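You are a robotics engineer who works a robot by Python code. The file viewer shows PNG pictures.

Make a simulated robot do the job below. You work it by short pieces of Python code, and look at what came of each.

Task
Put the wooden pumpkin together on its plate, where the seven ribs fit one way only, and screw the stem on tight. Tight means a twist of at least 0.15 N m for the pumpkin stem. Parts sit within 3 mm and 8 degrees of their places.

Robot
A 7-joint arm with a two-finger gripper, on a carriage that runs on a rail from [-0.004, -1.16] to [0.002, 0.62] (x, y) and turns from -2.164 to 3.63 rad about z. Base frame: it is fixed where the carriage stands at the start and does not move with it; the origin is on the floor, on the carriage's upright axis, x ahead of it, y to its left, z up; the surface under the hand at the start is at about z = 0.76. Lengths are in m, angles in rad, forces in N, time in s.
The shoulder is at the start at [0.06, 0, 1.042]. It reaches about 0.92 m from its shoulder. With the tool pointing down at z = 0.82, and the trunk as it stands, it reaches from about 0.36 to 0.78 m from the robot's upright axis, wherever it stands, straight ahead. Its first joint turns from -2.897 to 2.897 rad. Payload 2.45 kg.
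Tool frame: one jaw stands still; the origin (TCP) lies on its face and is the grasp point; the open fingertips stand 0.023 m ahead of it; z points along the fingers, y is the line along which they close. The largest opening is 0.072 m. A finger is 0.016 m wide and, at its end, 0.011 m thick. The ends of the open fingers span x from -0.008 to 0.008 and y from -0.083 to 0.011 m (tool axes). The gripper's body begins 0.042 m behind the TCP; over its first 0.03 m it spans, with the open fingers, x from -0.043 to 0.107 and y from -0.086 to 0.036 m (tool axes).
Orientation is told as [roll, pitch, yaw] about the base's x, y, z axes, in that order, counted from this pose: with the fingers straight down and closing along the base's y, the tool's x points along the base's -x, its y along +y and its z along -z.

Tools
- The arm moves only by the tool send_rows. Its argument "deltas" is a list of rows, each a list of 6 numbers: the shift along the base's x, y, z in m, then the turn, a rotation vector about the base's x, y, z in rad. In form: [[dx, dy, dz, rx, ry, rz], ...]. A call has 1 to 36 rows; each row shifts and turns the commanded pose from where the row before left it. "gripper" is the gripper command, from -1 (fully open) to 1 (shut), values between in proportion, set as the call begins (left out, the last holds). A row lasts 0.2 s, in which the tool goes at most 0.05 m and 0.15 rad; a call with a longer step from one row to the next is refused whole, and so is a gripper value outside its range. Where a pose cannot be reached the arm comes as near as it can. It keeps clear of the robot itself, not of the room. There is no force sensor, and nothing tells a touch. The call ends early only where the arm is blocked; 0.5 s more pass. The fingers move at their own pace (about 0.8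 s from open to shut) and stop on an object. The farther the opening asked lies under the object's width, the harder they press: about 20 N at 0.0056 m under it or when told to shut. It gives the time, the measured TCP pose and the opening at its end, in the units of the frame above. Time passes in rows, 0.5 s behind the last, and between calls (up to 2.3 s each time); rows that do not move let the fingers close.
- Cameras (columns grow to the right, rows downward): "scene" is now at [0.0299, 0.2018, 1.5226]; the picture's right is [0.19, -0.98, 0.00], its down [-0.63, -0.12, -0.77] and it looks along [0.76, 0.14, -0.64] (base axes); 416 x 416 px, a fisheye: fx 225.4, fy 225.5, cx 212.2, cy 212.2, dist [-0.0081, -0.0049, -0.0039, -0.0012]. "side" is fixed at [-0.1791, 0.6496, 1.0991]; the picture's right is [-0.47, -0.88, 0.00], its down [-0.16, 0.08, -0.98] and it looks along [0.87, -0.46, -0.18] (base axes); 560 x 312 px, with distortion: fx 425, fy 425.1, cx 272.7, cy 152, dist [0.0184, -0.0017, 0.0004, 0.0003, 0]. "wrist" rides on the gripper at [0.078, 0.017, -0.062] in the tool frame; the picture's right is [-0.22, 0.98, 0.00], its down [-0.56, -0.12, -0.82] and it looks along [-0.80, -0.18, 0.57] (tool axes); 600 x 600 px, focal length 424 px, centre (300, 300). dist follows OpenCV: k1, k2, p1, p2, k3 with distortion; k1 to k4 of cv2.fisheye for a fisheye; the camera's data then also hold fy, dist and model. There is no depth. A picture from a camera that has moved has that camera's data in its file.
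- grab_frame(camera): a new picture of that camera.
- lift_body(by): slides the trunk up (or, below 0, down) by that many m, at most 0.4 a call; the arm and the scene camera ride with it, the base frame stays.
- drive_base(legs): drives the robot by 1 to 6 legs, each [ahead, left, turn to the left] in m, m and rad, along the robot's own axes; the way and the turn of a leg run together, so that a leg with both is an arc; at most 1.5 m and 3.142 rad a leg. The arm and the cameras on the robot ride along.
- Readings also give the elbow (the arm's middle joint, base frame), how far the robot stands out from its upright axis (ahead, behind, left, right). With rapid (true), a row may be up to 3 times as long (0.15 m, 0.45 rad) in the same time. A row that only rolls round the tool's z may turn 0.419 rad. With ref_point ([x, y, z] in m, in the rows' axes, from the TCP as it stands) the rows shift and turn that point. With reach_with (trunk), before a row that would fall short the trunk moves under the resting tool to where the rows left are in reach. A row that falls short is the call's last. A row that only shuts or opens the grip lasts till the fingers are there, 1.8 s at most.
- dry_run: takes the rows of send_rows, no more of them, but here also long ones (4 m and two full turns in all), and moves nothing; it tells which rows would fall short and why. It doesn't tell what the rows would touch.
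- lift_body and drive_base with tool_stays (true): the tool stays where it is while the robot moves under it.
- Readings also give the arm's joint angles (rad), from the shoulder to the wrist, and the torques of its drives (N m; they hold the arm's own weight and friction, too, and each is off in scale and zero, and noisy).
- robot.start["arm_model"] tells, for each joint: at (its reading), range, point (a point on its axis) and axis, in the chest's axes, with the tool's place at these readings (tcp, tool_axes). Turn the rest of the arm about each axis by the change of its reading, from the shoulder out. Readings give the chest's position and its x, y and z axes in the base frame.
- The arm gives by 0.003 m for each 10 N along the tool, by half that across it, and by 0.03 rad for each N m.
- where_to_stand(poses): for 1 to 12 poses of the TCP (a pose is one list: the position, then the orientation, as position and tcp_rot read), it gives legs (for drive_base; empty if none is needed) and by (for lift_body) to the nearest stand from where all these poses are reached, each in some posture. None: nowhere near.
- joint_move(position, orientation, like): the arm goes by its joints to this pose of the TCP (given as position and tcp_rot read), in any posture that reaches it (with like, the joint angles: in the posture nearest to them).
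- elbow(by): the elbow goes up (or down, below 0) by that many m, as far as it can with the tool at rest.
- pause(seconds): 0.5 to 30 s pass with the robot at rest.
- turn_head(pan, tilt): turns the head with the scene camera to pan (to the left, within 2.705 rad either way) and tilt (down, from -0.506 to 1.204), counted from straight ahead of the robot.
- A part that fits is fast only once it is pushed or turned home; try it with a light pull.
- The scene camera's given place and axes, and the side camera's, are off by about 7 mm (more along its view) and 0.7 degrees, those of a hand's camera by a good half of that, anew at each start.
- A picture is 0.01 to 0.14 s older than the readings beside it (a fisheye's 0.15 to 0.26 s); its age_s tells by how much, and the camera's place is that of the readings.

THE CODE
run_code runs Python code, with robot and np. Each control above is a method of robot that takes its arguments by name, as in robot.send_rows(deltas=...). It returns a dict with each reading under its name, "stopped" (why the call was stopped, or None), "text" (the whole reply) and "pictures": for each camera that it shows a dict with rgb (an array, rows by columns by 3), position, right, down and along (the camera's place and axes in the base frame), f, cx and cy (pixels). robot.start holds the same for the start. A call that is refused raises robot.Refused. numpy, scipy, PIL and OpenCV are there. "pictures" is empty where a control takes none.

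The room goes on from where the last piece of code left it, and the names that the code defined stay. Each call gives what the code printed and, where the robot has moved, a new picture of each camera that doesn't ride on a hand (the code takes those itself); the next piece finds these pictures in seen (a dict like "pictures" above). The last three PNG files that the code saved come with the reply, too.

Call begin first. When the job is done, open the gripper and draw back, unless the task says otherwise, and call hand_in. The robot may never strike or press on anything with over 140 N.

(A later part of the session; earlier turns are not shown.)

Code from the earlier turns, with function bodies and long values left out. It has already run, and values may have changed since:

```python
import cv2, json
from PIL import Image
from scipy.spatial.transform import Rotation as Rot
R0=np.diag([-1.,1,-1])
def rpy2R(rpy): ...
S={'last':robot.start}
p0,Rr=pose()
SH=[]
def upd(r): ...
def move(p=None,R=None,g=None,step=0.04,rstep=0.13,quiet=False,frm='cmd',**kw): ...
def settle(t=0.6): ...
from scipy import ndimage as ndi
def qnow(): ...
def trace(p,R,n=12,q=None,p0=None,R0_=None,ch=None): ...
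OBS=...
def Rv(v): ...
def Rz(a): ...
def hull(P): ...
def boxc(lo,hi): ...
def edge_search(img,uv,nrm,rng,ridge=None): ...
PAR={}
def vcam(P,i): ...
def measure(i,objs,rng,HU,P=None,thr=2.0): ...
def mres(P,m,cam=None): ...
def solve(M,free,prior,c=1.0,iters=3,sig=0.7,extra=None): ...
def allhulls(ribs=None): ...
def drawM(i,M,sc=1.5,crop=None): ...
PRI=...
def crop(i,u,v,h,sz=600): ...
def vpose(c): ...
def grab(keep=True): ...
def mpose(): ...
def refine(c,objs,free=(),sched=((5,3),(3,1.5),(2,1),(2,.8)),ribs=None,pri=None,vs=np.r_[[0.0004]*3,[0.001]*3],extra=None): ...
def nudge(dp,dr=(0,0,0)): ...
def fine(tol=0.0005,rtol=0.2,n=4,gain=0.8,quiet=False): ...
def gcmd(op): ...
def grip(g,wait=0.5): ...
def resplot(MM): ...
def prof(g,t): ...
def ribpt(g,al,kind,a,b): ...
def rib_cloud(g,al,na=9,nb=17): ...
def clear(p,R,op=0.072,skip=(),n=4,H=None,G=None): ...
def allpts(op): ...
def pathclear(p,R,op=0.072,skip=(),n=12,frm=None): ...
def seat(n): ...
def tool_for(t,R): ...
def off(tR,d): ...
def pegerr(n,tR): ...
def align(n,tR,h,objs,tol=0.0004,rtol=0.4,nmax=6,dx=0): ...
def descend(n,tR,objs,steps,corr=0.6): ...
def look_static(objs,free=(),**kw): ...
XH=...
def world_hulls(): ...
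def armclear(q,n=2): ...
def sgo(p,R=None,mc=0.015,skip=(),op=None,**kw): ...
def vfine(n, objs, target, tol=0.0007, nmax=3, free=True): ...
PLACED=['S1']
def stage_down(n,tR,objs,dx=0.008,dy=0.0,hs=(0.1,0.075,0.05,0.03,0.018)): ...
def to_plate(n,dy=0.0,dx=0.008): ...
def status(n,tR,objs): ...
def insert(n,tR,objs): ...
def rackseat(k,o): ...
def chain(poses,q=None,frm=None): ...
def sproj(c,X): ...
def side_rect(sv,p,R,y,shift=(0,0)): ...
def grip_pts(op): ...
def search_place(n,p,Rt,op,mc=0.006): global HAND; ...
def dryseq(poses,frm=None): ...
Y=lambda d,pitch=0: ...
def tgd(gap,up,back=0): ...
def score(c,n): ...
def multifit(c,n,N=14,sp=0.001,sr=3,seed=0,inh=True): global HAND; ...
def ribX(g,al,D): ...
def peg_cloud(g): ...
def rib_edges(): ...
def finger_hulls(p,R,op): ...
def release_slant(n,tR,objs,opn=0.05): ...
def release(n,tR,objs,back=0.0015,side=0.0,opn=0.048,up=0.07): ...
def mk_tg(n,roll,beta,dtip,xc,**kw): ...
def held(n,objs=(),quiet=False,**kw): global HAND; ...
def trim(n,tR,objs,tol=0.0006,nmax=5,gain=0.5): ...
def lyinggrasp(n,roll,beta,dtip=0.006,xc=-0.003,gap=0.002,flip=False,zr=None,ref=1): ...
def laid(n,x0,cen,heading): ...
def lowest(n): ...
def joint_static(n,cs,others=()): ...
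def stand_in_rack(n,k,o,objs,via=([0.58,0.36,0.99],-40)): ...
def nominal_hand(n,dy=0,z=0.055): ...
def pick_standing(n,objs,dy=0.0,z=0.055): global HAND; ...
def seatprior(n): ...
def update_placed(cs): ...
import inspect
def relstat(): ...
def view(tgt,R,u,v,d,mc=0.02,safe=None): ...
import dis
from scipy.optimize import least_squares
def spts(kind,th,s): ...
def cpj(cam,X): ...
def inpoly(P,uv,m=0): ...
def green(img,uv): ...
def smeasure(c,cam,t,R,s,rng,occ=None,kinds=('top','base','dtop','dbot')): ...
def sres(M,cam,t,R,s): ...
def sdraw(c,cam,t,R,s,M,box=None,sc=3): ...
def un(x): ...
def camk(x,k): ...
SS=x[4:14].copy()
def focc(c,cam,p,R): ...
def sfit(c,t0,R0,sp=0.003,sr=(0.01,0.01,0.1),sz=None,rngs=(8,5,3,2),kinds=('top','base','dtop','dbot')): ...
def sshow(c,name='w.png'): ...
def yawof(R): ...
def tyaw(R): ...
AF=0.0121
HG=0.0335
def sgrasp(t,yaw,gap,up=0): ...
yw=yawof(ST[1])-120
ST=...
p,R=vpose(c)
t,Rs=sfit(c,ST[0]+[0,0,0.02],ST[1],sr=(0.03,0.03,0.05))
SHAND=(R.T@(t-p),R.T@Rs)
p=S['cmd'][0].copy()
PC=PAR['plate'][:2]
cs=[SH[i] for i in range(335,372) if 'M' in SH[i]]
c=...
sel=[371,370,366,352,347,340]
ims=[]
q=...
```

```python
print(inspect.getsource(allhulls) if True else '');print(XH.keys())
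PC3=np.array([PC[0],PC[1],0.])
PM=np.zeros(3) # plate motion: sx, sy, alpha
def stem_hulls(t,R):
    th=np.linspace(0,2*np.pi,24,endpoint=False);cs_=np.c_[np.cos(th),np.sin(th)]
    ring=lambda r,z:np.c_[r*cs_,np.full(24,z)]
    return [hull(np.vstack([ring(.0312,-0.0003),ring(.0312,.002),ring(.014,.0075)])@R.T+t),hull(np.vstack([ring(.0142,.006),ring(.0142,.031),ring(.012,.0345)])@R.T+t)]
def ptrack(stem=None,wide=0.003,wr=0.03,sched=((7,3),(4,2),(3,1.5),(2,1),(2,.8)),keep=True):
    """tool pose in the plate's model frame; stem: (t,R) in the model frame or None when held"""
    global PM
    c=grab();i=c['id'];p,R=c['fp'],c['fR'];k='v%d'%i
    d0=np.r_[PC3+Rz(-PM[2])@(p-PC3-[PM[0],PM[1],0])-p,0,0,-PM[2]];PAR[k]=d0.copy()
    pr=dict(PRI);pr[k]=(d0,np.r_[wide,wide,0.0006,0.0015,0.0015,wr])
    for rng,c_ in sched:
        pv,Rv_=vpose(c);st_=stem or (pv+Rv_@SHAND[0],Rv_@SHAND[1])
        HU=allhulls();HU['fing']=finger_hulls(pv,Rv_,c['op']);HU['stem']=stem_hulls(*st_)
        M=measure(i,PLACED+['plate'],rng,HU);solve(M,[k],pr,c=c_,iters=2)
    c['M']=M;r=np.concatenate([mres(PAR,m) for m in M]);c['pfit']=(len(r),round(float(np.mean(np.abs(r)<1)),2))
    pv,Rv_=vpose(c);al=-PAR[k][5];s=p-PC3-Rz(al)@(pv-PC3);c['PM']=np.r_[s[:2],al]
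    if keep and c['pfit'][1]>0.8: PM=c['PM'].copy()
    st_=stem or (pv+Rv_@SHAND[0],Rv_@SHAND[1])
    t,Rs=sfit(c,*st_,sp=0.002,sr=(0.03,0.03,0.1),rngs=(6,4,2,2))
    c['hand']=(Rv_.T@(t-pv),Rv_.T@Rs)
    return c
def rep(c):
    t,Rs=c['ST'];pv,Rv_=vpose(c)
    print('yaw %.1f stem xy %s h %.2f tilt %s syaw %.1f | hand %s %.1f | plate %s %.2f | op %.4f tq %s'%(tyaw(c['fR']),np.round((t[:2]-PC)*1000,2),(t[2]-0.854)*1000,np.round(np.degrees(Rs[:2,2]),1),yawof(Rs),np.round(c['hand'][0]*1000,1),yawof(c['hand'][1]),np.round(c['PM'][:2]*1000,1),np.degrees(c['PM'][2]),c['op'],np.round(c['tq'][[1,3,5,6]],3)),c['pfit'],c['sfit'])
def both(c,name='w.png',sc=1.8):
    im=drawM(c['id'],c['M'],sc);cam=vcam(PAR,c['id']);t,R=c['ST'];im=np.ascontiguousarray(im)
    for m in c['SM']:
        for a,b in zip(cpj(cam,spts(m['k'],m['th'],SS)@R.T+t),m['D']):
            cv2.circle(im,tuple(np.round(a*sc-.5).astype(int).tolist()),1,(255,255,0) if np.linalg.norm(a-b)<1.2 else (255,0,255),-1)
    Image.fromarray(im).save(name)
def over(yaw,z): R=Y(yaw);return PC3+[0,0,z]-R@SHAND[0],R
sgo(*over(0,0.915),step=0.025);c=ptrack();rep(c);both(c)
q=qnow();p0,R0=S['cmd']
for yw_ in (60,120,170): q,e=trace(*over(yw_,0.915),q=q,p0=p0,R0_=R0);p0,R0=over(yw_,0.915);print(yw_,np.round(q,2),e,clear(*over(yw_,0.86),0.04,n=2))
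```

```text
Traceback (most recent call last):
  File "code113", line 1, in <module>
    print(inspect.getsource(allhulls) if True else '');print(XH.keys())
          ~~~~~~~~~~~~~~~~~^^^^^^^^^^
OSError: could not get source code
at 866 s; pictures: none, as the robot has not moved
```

```python
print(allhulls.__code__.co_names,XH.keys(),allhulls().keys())
PC3=np.array([PC[0],PC[1],0.])
PM=np.zeros(3) # plate motion: sx, sy, alpha
def stem_hulls(t,R):
    th=np.linspace(0,2*np.pi,24,endpoint=False);cs_=np.c_[np.cos(th),np.sin(th)]
    ring=lambda r,z:np.c_[r*cs_,np.full(24,z)]
    return [hull(np.vstack([ring(.0312,-0.0003),ring(.0312,.002),ring(.014,.0075)])@R.T+t),hull(np.vstack([ring(.0142,.006),ring(.0142,.031),ring(.012,.0345)])@R.T+t)]
def ptrack(stem=None,wide=0.003,wr=0.03,sched=((7,3),(4,2),(3,1.5),(2,1),(2,.8)),keep=True):
    """tool pose in the plate's model frame; stem: (t,R) in the model frame or None when held"""
    global PM
    c=grab();i=c['id'];p,R=c['fp'],c['fR'];k='v%d'%i
    d0=np.r_[PC3+Rz(-PM[2])@(p-PC3-[PM[0],PM[1],0])-p,0,0,-PM[2]];PAR[k]=d0.copy()
    pr=dict(PRI);pr[k]=(d0,np.r_[wide,wide,0.0006,0.0015,0.0015,wr])
    for rng,c_ in sched:
        pv,Rv_=vpose(c);st_=stem or (pv+Rv_@SHAND[0],Rv_@SHAND[1])
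        HU=allhulls();HU['fing']=finger_hulls(pv,Rv_,c['op']);HU['stem']=stem_hulls(*st_)
        M=measure(i,PLACED+['plate'],rng,HU);solve(M,[k],pr,c=c_,iters=2)
    c['M']=M;r=np.concatenate([mres(PAR,m) for m in M]);c['pfit']=(len(r),round(float(np.mean(np.abs(r)<1)),2))
    pv,Rv_=vpose(c);al=-PAR[k][5];s=p-PC3-Rz(al)@(pv-PC3);c['PM']=np.r_[s[:2],al]
    if keep and c['pfit'][1]>0.8: PM=c['PM'].copy()
    st_=stem or (pv+Rv_@SHAND[0],Rv_@SHAND[1])
    t,Rs=sfit(c,*st_,sp=0.002,sr=(0.03,0.03,0.1),rngs=(6,4,2,2))
    c['hand']=(Rv_.T@(t-pv),Rv_.T@Rs)
    return c
def rep(c):
    t,Rs=c['ST'];pv,Rv_=vpose(c)
    print('yaw %.1f stem xy %s h %.2f tilt %s syaw %.1f | hand %s %.1f | plate %s %.2f | op %.4f tq %s'%(tyaw(c['fR']),np.round((t[:2]-PC)*1000,2),(t[2]-0.854)*1000,np.round(np.degrees(Rs[:2,2]),1),yawof(Rs),np.round(c['hand'][0]*1000,1),yawof(c['hand'][1]),np.round(c['PM'][:2]*1000,1),np.degrees(c['PM'][2]),c['op'],np.round(c['tq'][[1,3,5,6]],3)),c['pfit'],c['sfit'])
def both(c,name='w.png',sc=1.8):
    im=drawM(c['id'],c['M'],sc);cam=vcam(PAR,c['id']);t,R=c['ST'];im=np.ascontiguousarray(im)
    for m in c['SM']:
        for a,b in zip(cpj(cam,spts(m['k'],m['th'],SS)@R.T+t),m['D']):
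            cv2.circle(im,tuple(np.round(a*sc-.5).astype(int).tolist()),1,(255,255,0) if np.linalg.norm(a-b)<1.2 else (255,0,255),-1)
    Image.fromarray(im).save(name)
def over(yaw,z): R=Y(yaw);return PC3+[0,0,z]-R@SHAND[0],R
sgo(*over(0,0.9),step=0.025);c=ptrack();rep(c);both(c)
q=qnow();p0,R0=S['cmd']
for yw_ in (60,120,170): q,e=trace(*over(yw_,0.9),q=q,p0=p0,R0_=R0);p0,R0=over(yw_,0.9);print(yw_,np.round(q,2),e,clear(*over(yw_,0.854),0.04,n=2))
```

```text
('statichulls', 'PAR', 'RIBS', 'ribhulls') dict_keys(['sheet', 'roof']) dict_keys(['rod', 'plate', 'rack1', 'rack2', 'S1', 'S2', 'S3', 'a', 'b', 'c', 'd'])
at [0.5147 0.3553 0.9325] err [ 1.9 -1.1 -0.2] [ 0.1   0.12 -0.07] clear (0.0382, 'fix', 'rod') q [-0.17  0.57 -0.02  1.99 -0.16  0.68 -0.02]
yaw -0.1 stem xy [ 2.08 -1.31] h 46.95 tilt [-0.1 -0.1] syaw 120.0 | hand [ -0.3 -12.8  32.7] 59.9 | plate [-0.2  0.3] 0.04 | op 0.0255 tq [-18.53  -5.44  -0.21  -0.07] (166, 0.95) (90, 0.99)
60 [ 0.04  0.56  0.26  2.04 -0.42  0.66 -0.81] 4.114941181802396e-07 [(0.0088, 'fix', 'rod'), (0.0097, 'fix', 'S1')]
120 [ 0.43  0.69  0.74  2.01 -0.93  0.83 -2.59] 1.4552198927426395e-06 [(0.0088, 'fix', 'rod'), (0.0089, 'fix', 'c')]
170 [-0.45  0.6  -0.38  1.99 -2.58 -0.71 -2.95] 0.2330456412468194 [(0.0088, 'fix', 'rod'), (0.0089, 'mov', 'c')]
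at 869 s; pictures: scene, side, w.png
```

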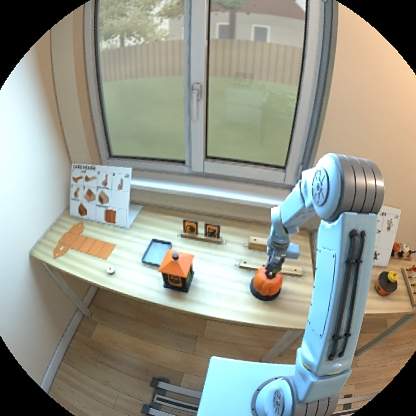

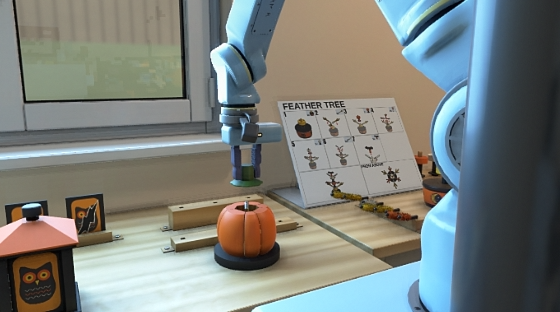

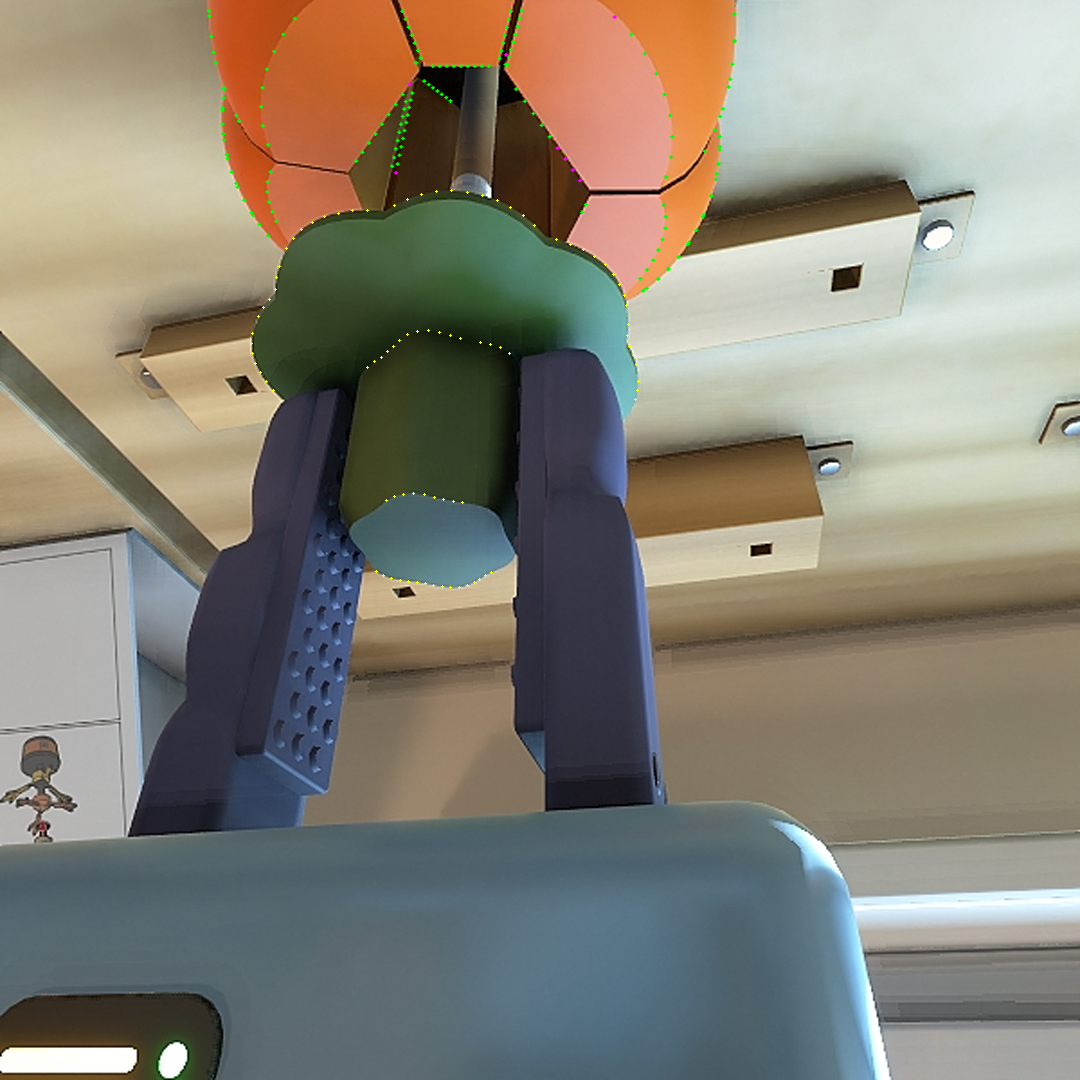

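```python
def turn(deg,dp=(0,0,0),rstep=0.12,ax=None,wait=0.5,g=None):
    """turn about the vertical line through the stem axis (tool point ax), shifting by dp"""
    a=np.radians(deg);n=max(1,int(np.ceil(abs(a)/rstep-1e-9)));assert n<=36
    p,R=mpose();ax=SHAND[0] if ax is None else ax;v=R@ax;v[2]=0;rows=[]
    for k in range(n):
        d=(Rz(a*k/n)-Rz(a*(k+1)/n))@v+np.array(dp,float)/n
        rows.append([float(x) for x in list(d)+[0,0,a/n]])
    kw={} if g is None else dict(gripper=float(g))
    r=upd(robot.send_rows(deltas=rows,**kw));tq=np.array(r['joint torques'])
    if r.get('stopped'): print('STOPPED',r['text'])
    if wait: settle(wait)
    S['cmd']=mpose();return tq,r.get('stopped')
for k in range(2):
    tq,_=turn(60);c=ptrack();rep(c);print('   ',np.round(tq,3),np.round(qnow(),2))
for k in range(8):
    tq,_=turn(-30);c=ptrack();rep(c);print('   ',np.round(tq,3),np.round(qnow(),2))
print(S['last']['text'])
```

```text
yaw 58.3 stem xy [ 2.28 -0.12] h 46.52 tilt [-0.2 -0.2] syaw -179.8 | hand [ -0.3 -12.9  32.7] 60.0 | plate [-0.8 -0.1] -1.81 | op 0.0255 tq [-18.54  -5.25  -0.29  -0.02] (222, 0.9) (71, 1.0)
    [ -0.68 -17.19   0.69  -5.65  -0.16  -0.32  -0.02] [ 0.05  0.56  0.26  2.03 -0.43  0.67 -0.83]
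yaw 118.3 stem xy [ 0.99 -0.25] h 46.39 tilt [-0. -0.] syaw -119.9 | hand [ -0.3 -12.9  32.7] 59.9 | plate [-0.6  0.1] -1.77 | op 0.0255 tq [-17.72  -5.75  -0.35  -0.06] (182, 0.97) (100, 1.0)
    [ -0.66 -17.14   2.48  -5.63  -0.12  -0.28  -0.1 ] [ 0.26  0.6   0.51  2.04 -0.69  0.72 -1.68]
yaw 88.3 stem xy [ 1.03 -0.57] h 47.17 tilt [-0.1 -0.2] syaw -149.9 | hand [ -0.3 -12.9  32.7] 59.9 | plate [-0.   0.1] -1.74 | op 0.0255 tq [-16.97  -5.06  -0.29  -0.08] (228, 0.96) (93, 1.0)
    [ -1.12 -17.34   0.68  -5.71  -0.21  -0.25  -0.09] [ 0.16  0.57  0.39  2.04 -0.56  0.69 -1.25]
yaw 58.5 stem xy [ 0.62 -0.62] h 46.56 tilt [-0.3 -0.4] syaw -179.6 | hand [ -0.3 -12.8  32.6] 60.0 | plate [-0.2 -0.2] -1.82 | op 0.0255 tq [-17.75  -5.55  -0.3   -0.11] (216, 0.92) (71, 1.0)
    [ -0.35 -17.81   0.43  -5.43  -0.18  -0.39  -0.09] [ 0.05  0.56  0.26  2.04 -0.42  0.67 -0.83]
yaw 28.5 stem xy [ 1.37 -0.6 ] h 45.83 tilt [-0.7 -0.4] syaw 150.4 | hand [ -0.4 -12.8  32.7] 59.9 | plate [-0.9  0.3] -1.84 | op 0.0255 tq [-17.94  -5.16  -0.24  -0.13] (197, 0.86) (63, 0.98)
    [ -0.46 -17.46  -0.19  -5.33  -0.16  -0.3   -0.13] [-0.06  0.56  0.13  2.02 -0.29  0.66 -0.42]
yaw -1.9 stem xy [0.94 0.99] h 46.21 tilt [-0.2 -0.3] syaw 119.9 | hand [ -0.3 -12.8  32.7] 59.9 | plate [-0.7  0.4] -1.69 | op 0.0255 tq [-17.82  -6.1   -0.12  -0.03] (165, 0.95) (92, 0.98)
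    [ -1.19 -18.19  -0.84  -5.94  -0.21  -0.08  -0.09] [-0.17  0.57 -0.01  1.99 -0.15  0.67 -0.02]
yaw -31.7 stem xy [ 0.52 -0.05] h 46.83 tilt [ 0.  -0.1] syaw 90.1 | hand [ -0.3 -12.8  32.8] 59.9 | plate [-0.9  0.6] -1.72 | op 0.0255 tq [-17.92  -5.42  -0.12   0.  ] (162, 0.93) (97, 1.0)
    [ -1.31 -18.87  -2.23  -5.6   -0.05  -0.21  -0.04] [-0.27  0.58 -0.16  1.97 -0.02  0.7   0.36]
yaw -61.7 stem xy [ 0.61 -1.06] h 46.57 tilt [-0. -0.] syaw 60.2 | hand [ -0.3 -12.8  32.8] 59.9 | plate [-0.7  0.8] -1.80 | op 0.0255 tq [-18.51  -5.31  -0.07  -0.13] (172, 0.94) (95, 1.0)
    [ -1.18 -17.82  -2.86  -4.61   0.05   0.01  -0.04] [-0.37  0.6  -0.3   1.96  0.11  0.72  0.74]
yaw -91.9 stem xy [0.29 0.28] h 45.54 tilt [-0.1  0. ] syaw 29.8 | hand [ -0.3 -12.8  32.7] 59.9 | plate [-0.4  0.7] -1.61 | op 0.0255 tq [-17.86  -5.66  -0.03  -0.07] (190, 0.99) (97, 1.0)
    [ -0.5  -17.87  -3.39  -6.13   0.08   0.01  -0.03] [-0.47  0.63 -0.45  1.96  0.25  0.75  1.12]
yaw -121.5 stem xy [-0.01 -0.09] h 46.86 tilt [-0.1  0.1] syaw 0.0 | hand [ -0.3 -12.8  32.8] 59.9 | plate [0.2 0.8] -1.43 | op 0.0255 tq [-18.47  -5.02  -0.09  -0.09] (180, 0.98) (98, 1.0)
    [ -1.03 -17.76  -4.72  -5.43   0.05   0.01  -0.09] [-0.56  0.66 -0.6   1.97  0.37  0.8   1.49]
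time_s: 888.8
position: [0.5241, 0.3375, 0.9349]
tcp_rot: [0.004, 0.002, -2.089]
opening: 0.0255
joint angles: [-0.56, 0.658, -0.602, 1.967, 0.368, 0.799, 1.489]
joint torques: [-1.07, -18.47, -4.03, -5.02, -0.02, -0.09, -0.09]
elbow: [0.3019, 0.4074, 1.3462]
trunk travel left (down, up): [-0.525, 0.065]
robot x, y, heading: [0.0026, 0.2769, 0.008]
stands out: [0.607, 0.228, 0.556, 1.648]
chest position: [0.0016, 0.2758, 1.0438]
chest axes: [[0.9999, 0.0108, 0.0], [-0.0108, 0.9999, 0.0], [0.0, 0.0, 1.0]]
head pan, tilt: [0.188, 0.693]
at 889 s; pictures: scene, side
```

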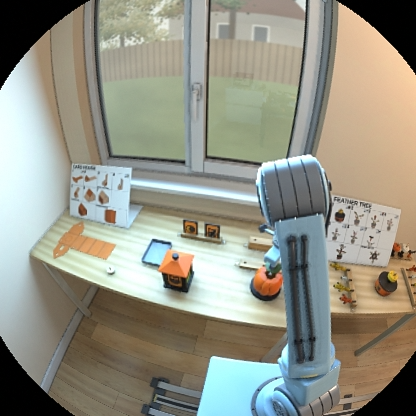

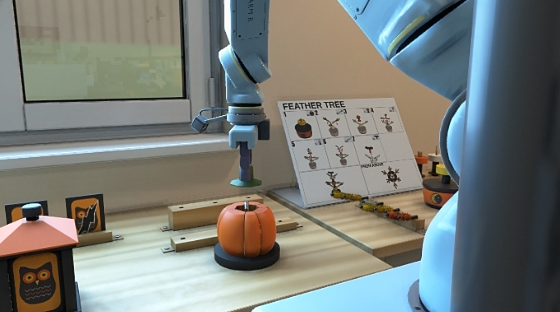

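```python
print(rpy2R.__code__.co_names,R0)
R0=np.diag([-1.,1,-1])
import types
mine={'x','f','ids','MM','un','P','res','cs','th','cam','uv','green','turn','over','both','rep','view','yw','AF','HG','SS','ST','PM','PC','n','l','gap','o','dx','dz','col','r','z','im','sel','p0','R0','q','e','p','R','t','Rs','c','k','ims','VS','d','u','v','tq','er','pt','Rt','i','ok','rng','yaw','pitch','dis','Rg','tR','objs'}
def names(co):
    s={i.argval for i in dis.get_instructions(co) if i.opname in('LOAD_GLOBAL','LOAD_NAME')}
    for k_ in co.co_consts:
        if isinstance(k_,types.CodeType): s|=names(k_)
    return s
for nm_,fn_ in list(globals().items()):
    if isinstance(fn_,types.FunctionType) and fn_.__globals__ is globals():
        h_=names(fn_.__code__)&mine
        if h_: print(nm_,h_)
PM=np.zeros(3);c=ptrack();rep(c);S['cmd']=mpose()
T=[]
for k in range(12): settle(0.5);T.append(S['last']['joint torques'])
T=np.array(T);print(T.mean(0),T.std(0));print(T[:,6])
```

```text
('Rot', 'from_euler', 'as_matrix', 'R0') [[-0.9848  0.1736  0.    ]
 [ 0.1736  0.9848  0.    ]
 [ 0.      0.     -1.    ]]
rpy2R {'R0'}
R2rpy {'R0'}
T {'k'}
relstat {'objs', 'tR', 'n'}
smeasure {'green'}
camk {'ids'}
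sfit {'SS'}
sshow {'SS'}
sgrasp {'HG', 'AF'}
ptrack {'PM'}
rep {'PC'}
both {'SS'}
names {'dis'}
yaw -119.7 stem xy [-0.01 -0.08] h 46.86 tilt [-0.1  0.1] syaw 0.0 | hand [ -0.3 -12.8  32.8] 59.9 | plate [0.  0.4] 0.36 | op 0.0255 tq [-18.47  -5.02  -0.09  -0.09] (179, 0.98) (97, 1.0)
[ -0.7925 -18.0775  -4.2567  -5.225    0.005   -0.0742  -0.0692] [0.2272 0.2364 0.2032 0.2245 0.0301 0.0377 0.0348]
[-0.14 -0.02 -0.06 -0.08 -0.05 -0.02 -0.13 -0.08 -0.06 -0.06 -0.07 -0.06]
at 895 s; pictures: scene, side
```

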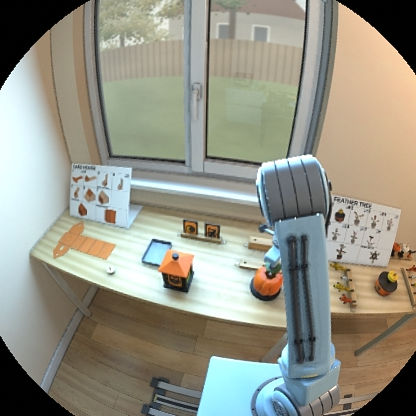

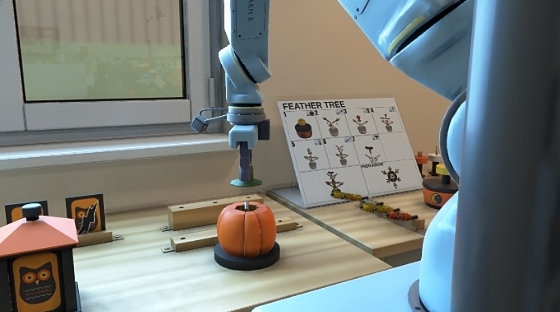

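```python
for nm_,fn_ in list(globals().items()):
    if isinstance(fn_,types.FunctionType) and fn_.__globals__ is globals() and 'T' in names(fn_.__code__): print('uses T',nm_)
def tqavg(n=10):
    a=[]
    for k in range(n): settle(0.5);a.append(S['last']['joint torques'])
    return np.mean(a,0)
turn(120,wait=0);turn(120)
def centre(h,tol=0.0005,nmax=4,gain=0.7):
    for k in range(nmax+1):
        c=ptrack();rep(c);t,Rs=c['ST'];d=np.r_[PC-t[:2],0.854+h-t[2]];tl=np.cross(Rs[:,2],[0,0,1.])
        if (np.abs(d[:2]).max()<tol and abs(d[2])<0.001) or k==nmax: break
        assert np.linalg.norm(d[:2])<0.008 and c['pfit'][1]>0.8
        d[:2]*=gain;d[2]=0 if abs(d[2])<0.0007 else d[2]
        dr=tl*0.7 if np.linalg.norm(tl)>0.006 else np.zeros(3)
        nudge(Rz(PM[2])@d+np.cross(dr,vpose(c)[0]-t),dr)
    S['cmd']=mpose();return c
move(S['cmd'][0]+[0,0,-0.025],step=0.008,quiet=True);settle()
c=centre(0.016);TQ0=tqavg(10);print(np.round(TQ0,3));both(c)
```

```text
yaw 120.1 stem xy [-0.13 -0.32] h 21.52 tilt [ 0.1 -0.1] syaw -119.9 | hand [ -0.3 -12.9  32.8] 60.0 | plate [-0.4  0. ] -0.02 | op 0.0255 tq [-17.81  -4.4   -0.23  -0.05] (163, 0.99) (100, 0.98)
yaw 120.1 stem xy [-0.22 -0.36] h 15.45 tilt [ 0.  -0.1] syaw -119.9 | hand [ -0.3 -12.9  32.8] 60.1 | plate [ 0.1 -0.4] -0.05 | op 0.0255 tq [-18.54  -4.53  -0.32   0.  ] (155, 0.99) (100, 0.97)
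[ -0.789 -18.036   1.852  -4.89   -0.07   -0.331  -0.057]
at 911 s; pictures: scene, side, w.png
```

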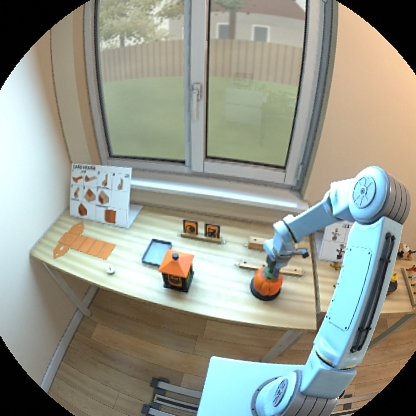

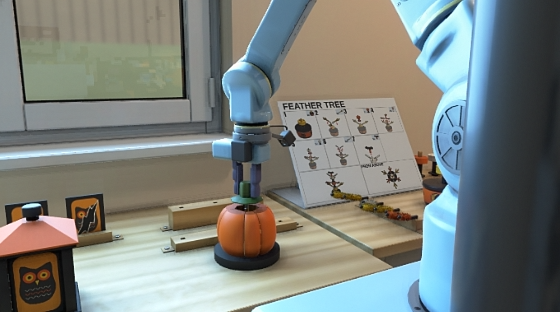

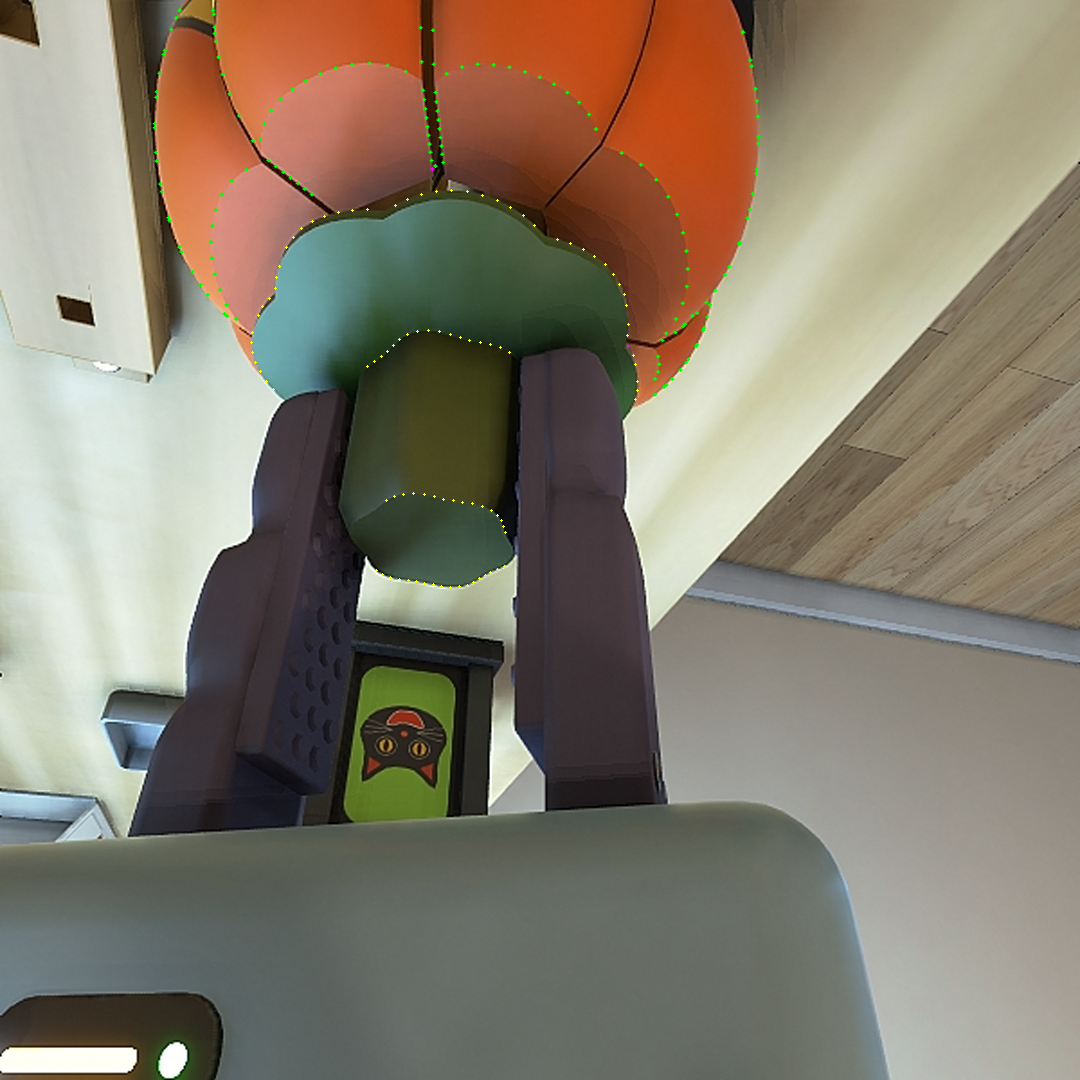

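```python
h0=c['ST'][0][2]-0.854;tot=0
for k in range(9):
    t=c['ST'][0];d=np.r_[(PC-t[:2])*0.5,-0.0015];d[:2]=np.where(np.abs(PC-t[:2])>0.0004,d[:2],0)
    nudge(d);tot+=0.0015;c=ptrack();rep(c);lag=c['ST'][0][2]-0.854-(h0-tot);print('   lag %.2f'%(lag*1000))
    if lag>0.0016: break
print(np.round(tqavg(6)-TQ0,3));both(c)
```

```text
yaw 120.1 stem xy [ 0.01 -1.43] h 13.74 tilt [ 0. -0.] syaw -119.8 | hand [ -0.3 -12.8  32.8] 60.0 | plate [0.1 0.3] 0.00 | op 0.0255 tq [-17.97  -4.93  -0.41  -0.11] (157, 0.97) (100, 1.0)
   lag -0.20
yaw 120.1 stem xy [-0.21 -0.49] h 12.70 tilt [ 0. -0.] syaw -119.8 | hand [ -0.3 -12.8  32.8] 59.9 | plate [ 0.1 -0.4] -0.06 | op 0.0255 tq [-18.36  -4.81  -0.27  -0.07] (156, 0.99) (100, 0.96)
   lag 0.25
yaw 120.1 stem xy [-0.24 -0.5 ] h 10.65 tilt [-0. -0.] syaw -119.8 | hand [ -0.3 -12.8  32.8] 59.9 | plate [0. 0.] -0.04 | op 0.0255 tq [-18.44  -4.82  -0.25  -0.04] (159, 0.98) (100, 1.0)
   lag -0.30
yaw 120.1 stem xy [-0.23 -0.49] h 9.59 tilt [ 0. -0.] syaw -119.8 | hand [ -0.3 -12.8  32.8] 59.9 | plate [-0.1  0.1] 0.01 | op 0.0255 tq [-17.86  -4.72  -0.41  -0.02] (160, 0.98) (100, 1.0)
   lag 0.14
yaw 120.1 stem xy [-0.45  0.48] h 9.55 tilt [ 0. -0.] syaw -119.8 | hand [ -0.3 -12.8  32.8] 59.9 | plate [ 0.1 -0.5] 0.00 | op 0.0255 tq [-17.85  -4.35  -0.33  -0.07] (161, 0.99) (100, 1.0)
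   lag 1.60
yaw 120.1 stem xy [-0.47  0.47] h 7.47 tilt [ 0. -0.] syaw -119.8 | hand [ -0.3 -12.8  32.8] 59.9 | plate [-0.3  0.2] 0.01 | op 0.0255 tq [-17.94  -4.66  -0.22  -0.1 ] (162, 0.98) (100, 1.0)
   lag 1.02
yaw 120.1 stem xy [-0.24  0.26] h 5.47 tilt [-0.3  0.3] syaw -119.7 | hand [ -0.1 -12.8  32.7] 59.8 | plate [-0. -0.] -0.03 | op 0.0255 tq [-18.35  -4.69  -0.23  -0.11] (162, 0.98) (99, 1.0)
   lag 0.52
yaw 120.0 stem xy [0.13 1.94] h 2.55 tilt [-0.6 -0.5] syaw -120.3 | hand [ -1.7 -13.8  34. ] 60.3 | plate [-0.3 -0.2] -0.05 | op 0.0255 tq [-18.35  -3.76  -0.15  -0.07] (160, 0.97) (89, 0.8)
   lag -0.89
yaw 120.1 stem xy [0.12 1.9 ] h 2.56 tilt [-0.5 -0.5] syaw -120.1 | hand [ -1.7 -13.8  34. ] 60.2 | plate [-0.4 -0.2] -0.01 | op 0.0255 tq [-16.63  -4.41  -0.19  -0.04] (160, 0.97) (91, 0.79)
   lag 0.62
[ 0.984  0.669 -1.157  0.567 -0.17   0.191  0.024]
at 923 s; pictures: scene, side, w.png
```

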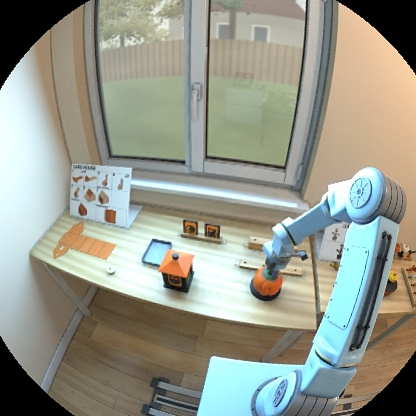

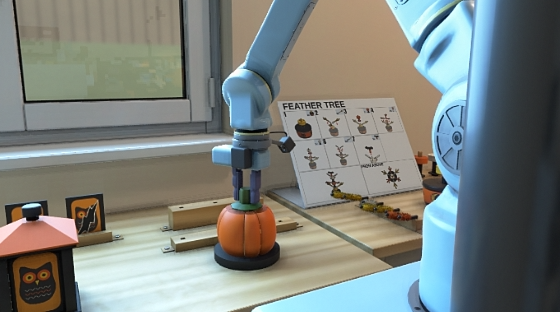

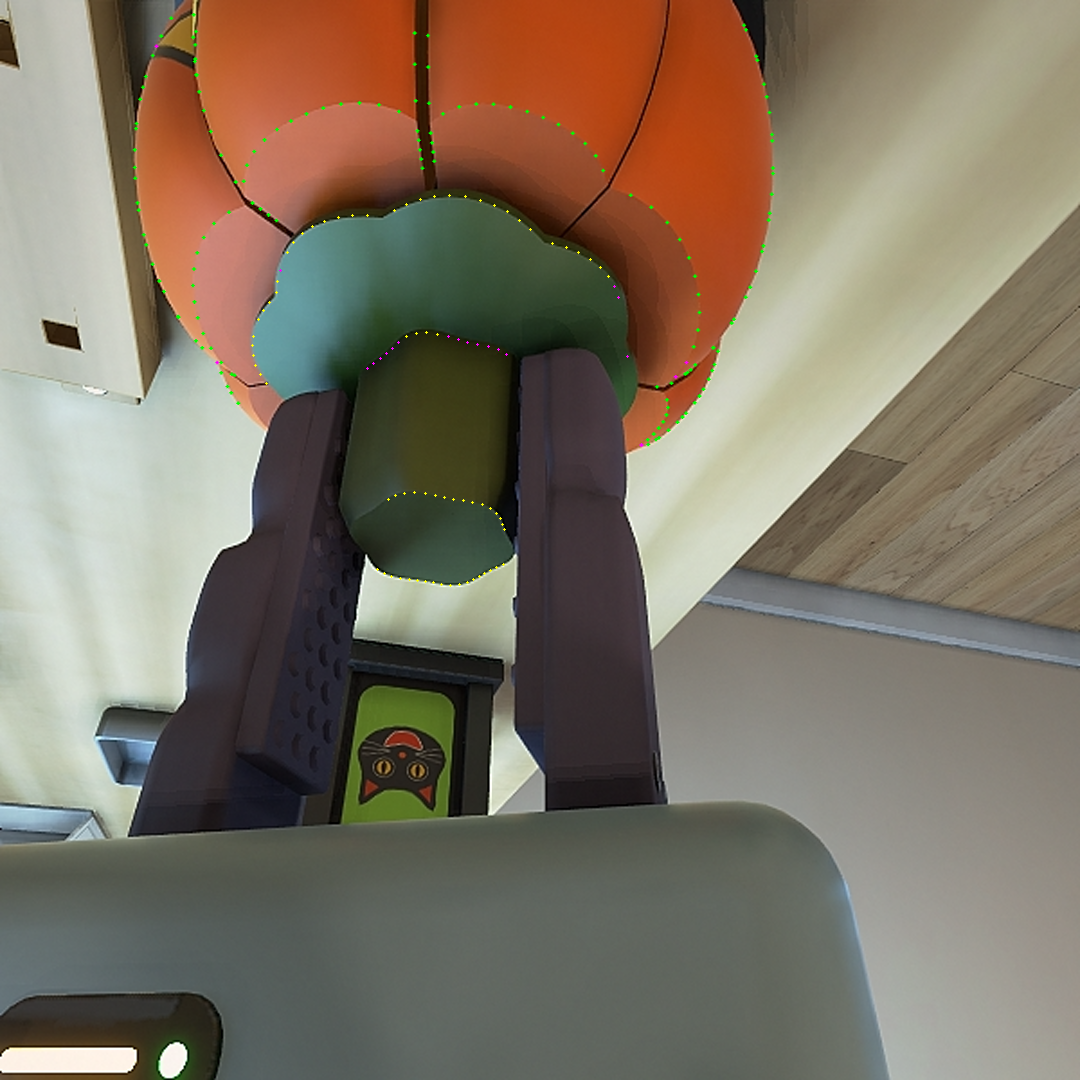

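```python
def psearch(img,uv,n,rng,w):
    s=np.arange(-rng-2,rng+2.01,0.25);tg=np.c_[-n[:,1],n[:,0]];I=(img.astype(np.float32)@np.array(w,np.float32));Pf=0
    for k in(-1,0,1):
        q=(uv[:,None,:]+n[:,None,:]*s[None,:,None]+k*tg[:,None,:]-0.5).astype(np.float32);Pf=Pf+cv2.remap(I,q[...,0],q[...,1],cv2.INTER_LINEAR,borderMode=cv2.BORDER_REPLICATE)/3
    G=ndi.gaussian_filter1d(Pf,2.5,axis=1,order=1)*4;sc=G*np.exp(-0.5*(s/(rng*1.0))**2);sc[:,np.abs(s)>rng]=-1e9
    pk=(G>=np.roll(G,1,1))&(G>=np.roll(G,-1,1));sc[~pk]=-1e9;j=np.clip(sc.argmax(1),1,len(s)-2);i=np.arange(len(uv))
    a,b,c_=G[i,j-1],G[i,j],G[i,j+1];of=s[j]+0.25*np.clip(0.5*(a-c_)/np.where(np.abs(a-2*b+c_)<1e-6,-1e-6,a-2*b+c_),-1,1)
    return of,np.where(sc[i,j]>0,b,0)
def smeasure(c,cam,t,R,s,rng,occ=None,kinds=('top','base','dtop','dbot')):
    M=[];o=cam[0];W=lambda X:X@R.T+t
    th0=np.linspace(0,2*np.pi,48,endpoint=False)
    knob=cpj(cam,W(np.vstack([spts(k,th0,s) for k in('top','sh','base')])))
    for kind in kinds:
        th=np.linspace(0,2*np.pi,96 if kind[0]=='d' else 54,endpoint=False)+0.01
        X=W(spts(kind,th,s));uv=cpj(cam,X);uv2=cpj(cam,W(spts(kind,th+1e-3,s)));tg=uv2-uv;tg/=np.linalg.norm(tg,axis=1)[:,None];n=np.c_[tg[:,1],-tg[:,0]]
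        Tn=W(spts(kind,th+1e-3,s))-X;N3=np.cross(Tn,R[:,2]);N3/=np.linalg.norm(N3,axis=1)[:,None]
        cen=cpj(cam,W(np.array([[0,0,spts(kind,th[:1],s)[0,2]]])));n*=np.sign(((uv-cen)*n).sum(1).mean())
        V=o-X;V/=np.linalg.norm(V,axis=1)[:,None];fc=(V*N3).sum(1)
        ok=(uv>6).all(1)&(uv<594).all(1)
        if kind=='base': ok&=fc>0.2
        if kind[0]=='d':
            ok&=~inpoly(knob,uv,3)&(np.abs(np.cos(4*(th-s[8])))>0.2)
            ok&=(fc>0.02) if kind=='dbot' else ((fc<=0.02)&((V@R[:,2])>0.45))|(fc>0.35)
        if occ is not None:
            for P in occ: ok&=~inpoly(P,uv,3)
        if not ok.any(): continue
        th,uv,n,fc=th[ok],uv[ok],n[ok],fc[ok]
        if kind=='dbot': of,sc=psearch(c['rgb'],uv,n,rng,[1,0,0]);g=(sc>4)&green(c['rgb'],uv+n*(of[:,None]-5))
        elif kind=='dtop':
            of,sc=psearch(c['rgb'],uv,n,rng,[0,-1,0]);of2,sc2=psearch(c['rgb'],uv,n,rng,[1,-0.5,0]);of=np.where(fc>0.1,of,of2);sc=np.where(fc>0.1,sc,sc2);g=(sc>4)&green(c['rgb'],uv+n*(of[:,None]-2.5))
        else:
            of,sc=edge_search(c['rgb'],uv,n,rng);g=np.isfinite(of)&(sc>3)&green(c['rgb'],uv+n*(np.nan_to_num(of)[:,None]+(3 if kind=='base' else -2.5)))
        D=uv+n*of[:,None]
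        if g.any(): M.append(dict(k=kind,th=th[g],D=D[g],n=n[g]))
    return M
for c in SH[-11:]:
    pv,Rv_=vpose(c);t,Rs=sfit(c,pv+Rv_@SHAND[0],Rv_@SHAND[1],sp=0.002,sr=(0.03,0.03,0.1),rngs=(4,3,2));c['hand']=(Rv_.T@(t-pv),Rv_.T@Rs);rep(c)
both(c)
```

```text
yaw 120.1 stem xy [-0.12 -0.2 ] h 21.44 tilt [ 0.  -0.1] syaw -119.9 | hand [ -0.4 -12.9  32.9] 60.0 | plate [-0.4  0. ] -0.02 | op 0.0255 tq [-17.81  -4.4   -0.23  -0.05] (163, 0.99) (111, 0.96)
yaw 120.1 stem xy [-0.2  -0.13] h 15.33 tilt [ 0.  -0.2] syaw -120.2 | hand [ -0.5 -13.   32.9] 60.4 | plate [ 0.1 -0.4] -0.05 | op 0.0255 tq [-18.54  -4.53  -0.32   0.  ] (155, 0.99) (112, 0.92)
yaw 120.1 stem xy [ 0.06 -1.18] h 13.62 tilt [-0.  -0.2] syaw -120.1 | hand [ -0.5 -13.   32.9] 60.2 | plate [0.1 0.3] 0.00 | op 0.0255 tq [-17.97  -4.93  -0.41  -0.11] (157, 0.97) (114, 0.91)
yaw 120.1 stem xy [-0.15 -0.22] h 12.57 tilt [-0.  -0.2] syaw -120.1 | hand [ -0.5 -13.   32.9] 60.2 | plate [ 0.1 -0.4] -0.06 | op 0.0255 tq [-18.36  -4.81  -0.27  -0.07] (156, 0.99) (114, 0.89)
yaw 120.1 stem xy [-0.17 -0.14] h 10.48 tilt [-0.1 -0.2] syaw -120.3 | hand [ -0.5 -13.1  32.9] 60.4 | plate [0. 0.] -0.04 | op 0.0255 tq [-18.44  -4.82  -0.25  -0.04] (159, 0.98) (115, 0.9)
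yaw 120.1 stem xy [-0.17 -0.15] h 9.41 tilt [-0.  -0.2] syaw -120.4 | hand [ -0.5 -13.1  32.9] 60.5 | plate [-0.1  0.1] 0.01 | op 0.0255 tq [-17.86  -4.72  -0.41  -0.02] (160, 0.98) (113, 0.9)
yaw 120.1 stem xy [-0.38  0.8 ] h 9.39 tilt [-0.1 -0.2] syaw -120.3 | hand [ -0.5 -13.   32.9] 60.4 | plate [ 0.1 -0.5] 0.00 | op 0.0255 tq [-17.85  -4.35  -0.33  -0.07] (161, 0.99) (111, 0.88)
yaw 120.1 stem xy [-0.38  0.78] h 7.30 tilt [-0.1 -0.2] syaw -120.2 | hand [ -0.5 -13.1  32.9] 60.3 | plate [-0.3  0.2] 0.01 | op 0.0255 tq [-17.94  -4.66  -0.22  -0.1 ] (162, 0.98) (110, 0.89)
yaw 120.1 stem xy [-0.2   0.55] h 5.30 tilt [-0.3  0.2] syaw -120.1 | hand [ -0.3 -13.   32.9] 60.1 | plate [-0. -0.] -0.03 | op 0.0255 tq [-18.35  -4.69  -0.23  -0.11] (162, 0.98) (105, 0.93)
yaw 120.0 stem xy [0.11 0.33] h 3.46 tilt [-0.1  0. ] syaw -119.9 | hand [ -0.3 -13.   33.1] 60.0 | plate [-0.3 -0.2] -0.05 | op 0.0255 tq [-18.35  -3.76  -0.15  -0.07] (160, 0.97) (108, 0.9)
yaw 120.1 stem xy [0.11 0.31] h 3.46 tilt [-0.1 -0. ] syaw -119.8 | hand [ -0.3 -13.   33.1] 59.9 | plate [-0.4 -0.2] -0.01 | op 0.0255 tq [-16.63  -4.41  -0.19  -0.04] (160, 0.97) (107, 0.92)
at 923 s; pictures: w.png
```

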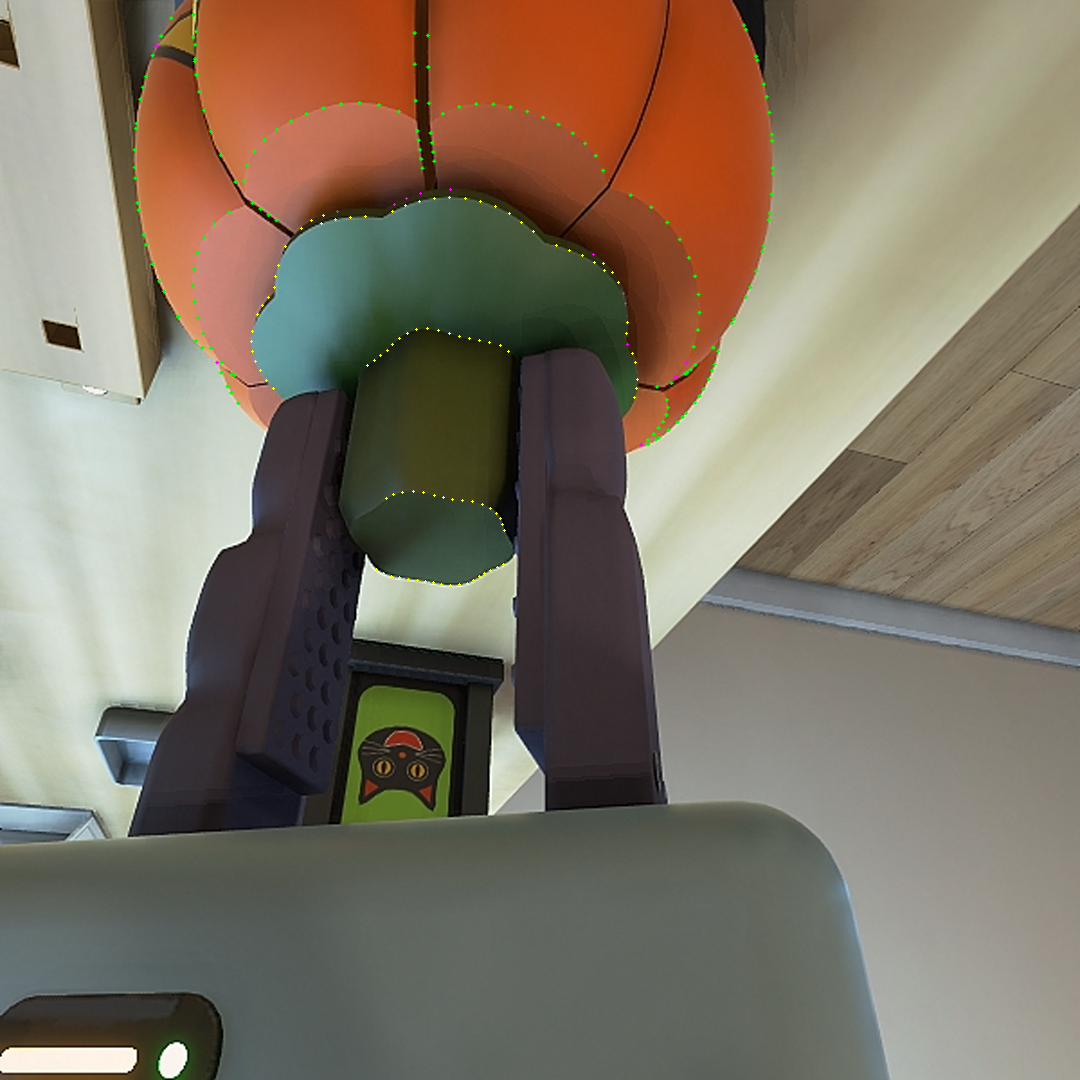

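```python
SHAND=c['hand'];LOG=[]
def step(deg,dz,n=3):
    tq,st_=turn(deg,(0,0,-dz),wait=0);a=[tq]
    for k in range(n): settle(0.5);a.append(S['last']['joint torques'])
    c=ptrack();rep(c);m=np.mean(a,0);c['tw']=m[6]+0.065;print('     twist %.3f'%c['tw'],np.round(np.array(a)[:,6],2),'tq2 %.2f'%m[1]);LOG.append(c);return c,st_
for k in range(4):
    c,st_=step(-30,0.00012)
    if st_ or abs(c['tw'])>0.12 or abs(np.degrees(c['PM'][2]))>3: break
both(c)
```

```text
yaw 90.7 stem xy [0.24 0.27] h 3.41 tilt [-0.1 -0. ] syaw -149.2 | hand [ -0.3 -12.9  33.1] 59.9 | plate [-0.4  0.1] 0.02 | op 0.0255 tq [-17.48  -4.52  -0.16  -0.07] (177, 0.99) (95, 0.89)
     twist 0.005 [-0.04 -0.03 -0.1  -0.07] tq2 -17.07
yaw 60.3 stem xy [0.28 0.1 ] h 3.50 tilt [-0.  -0.2] syaw -179.4 | hand [ -0.2 -12.8  32.8] 59.7 | plate [-0.5  0. ] 0.01 | op 0.0255 tq [-16.28  -3.77   0.05   0.11] (175, 0.91) (81, 0.83)
     twist 0.130 [0.07 0.03 0.05 0.11] tq2 -16.47
at 929 s; pictures: scene, side, w.png
```

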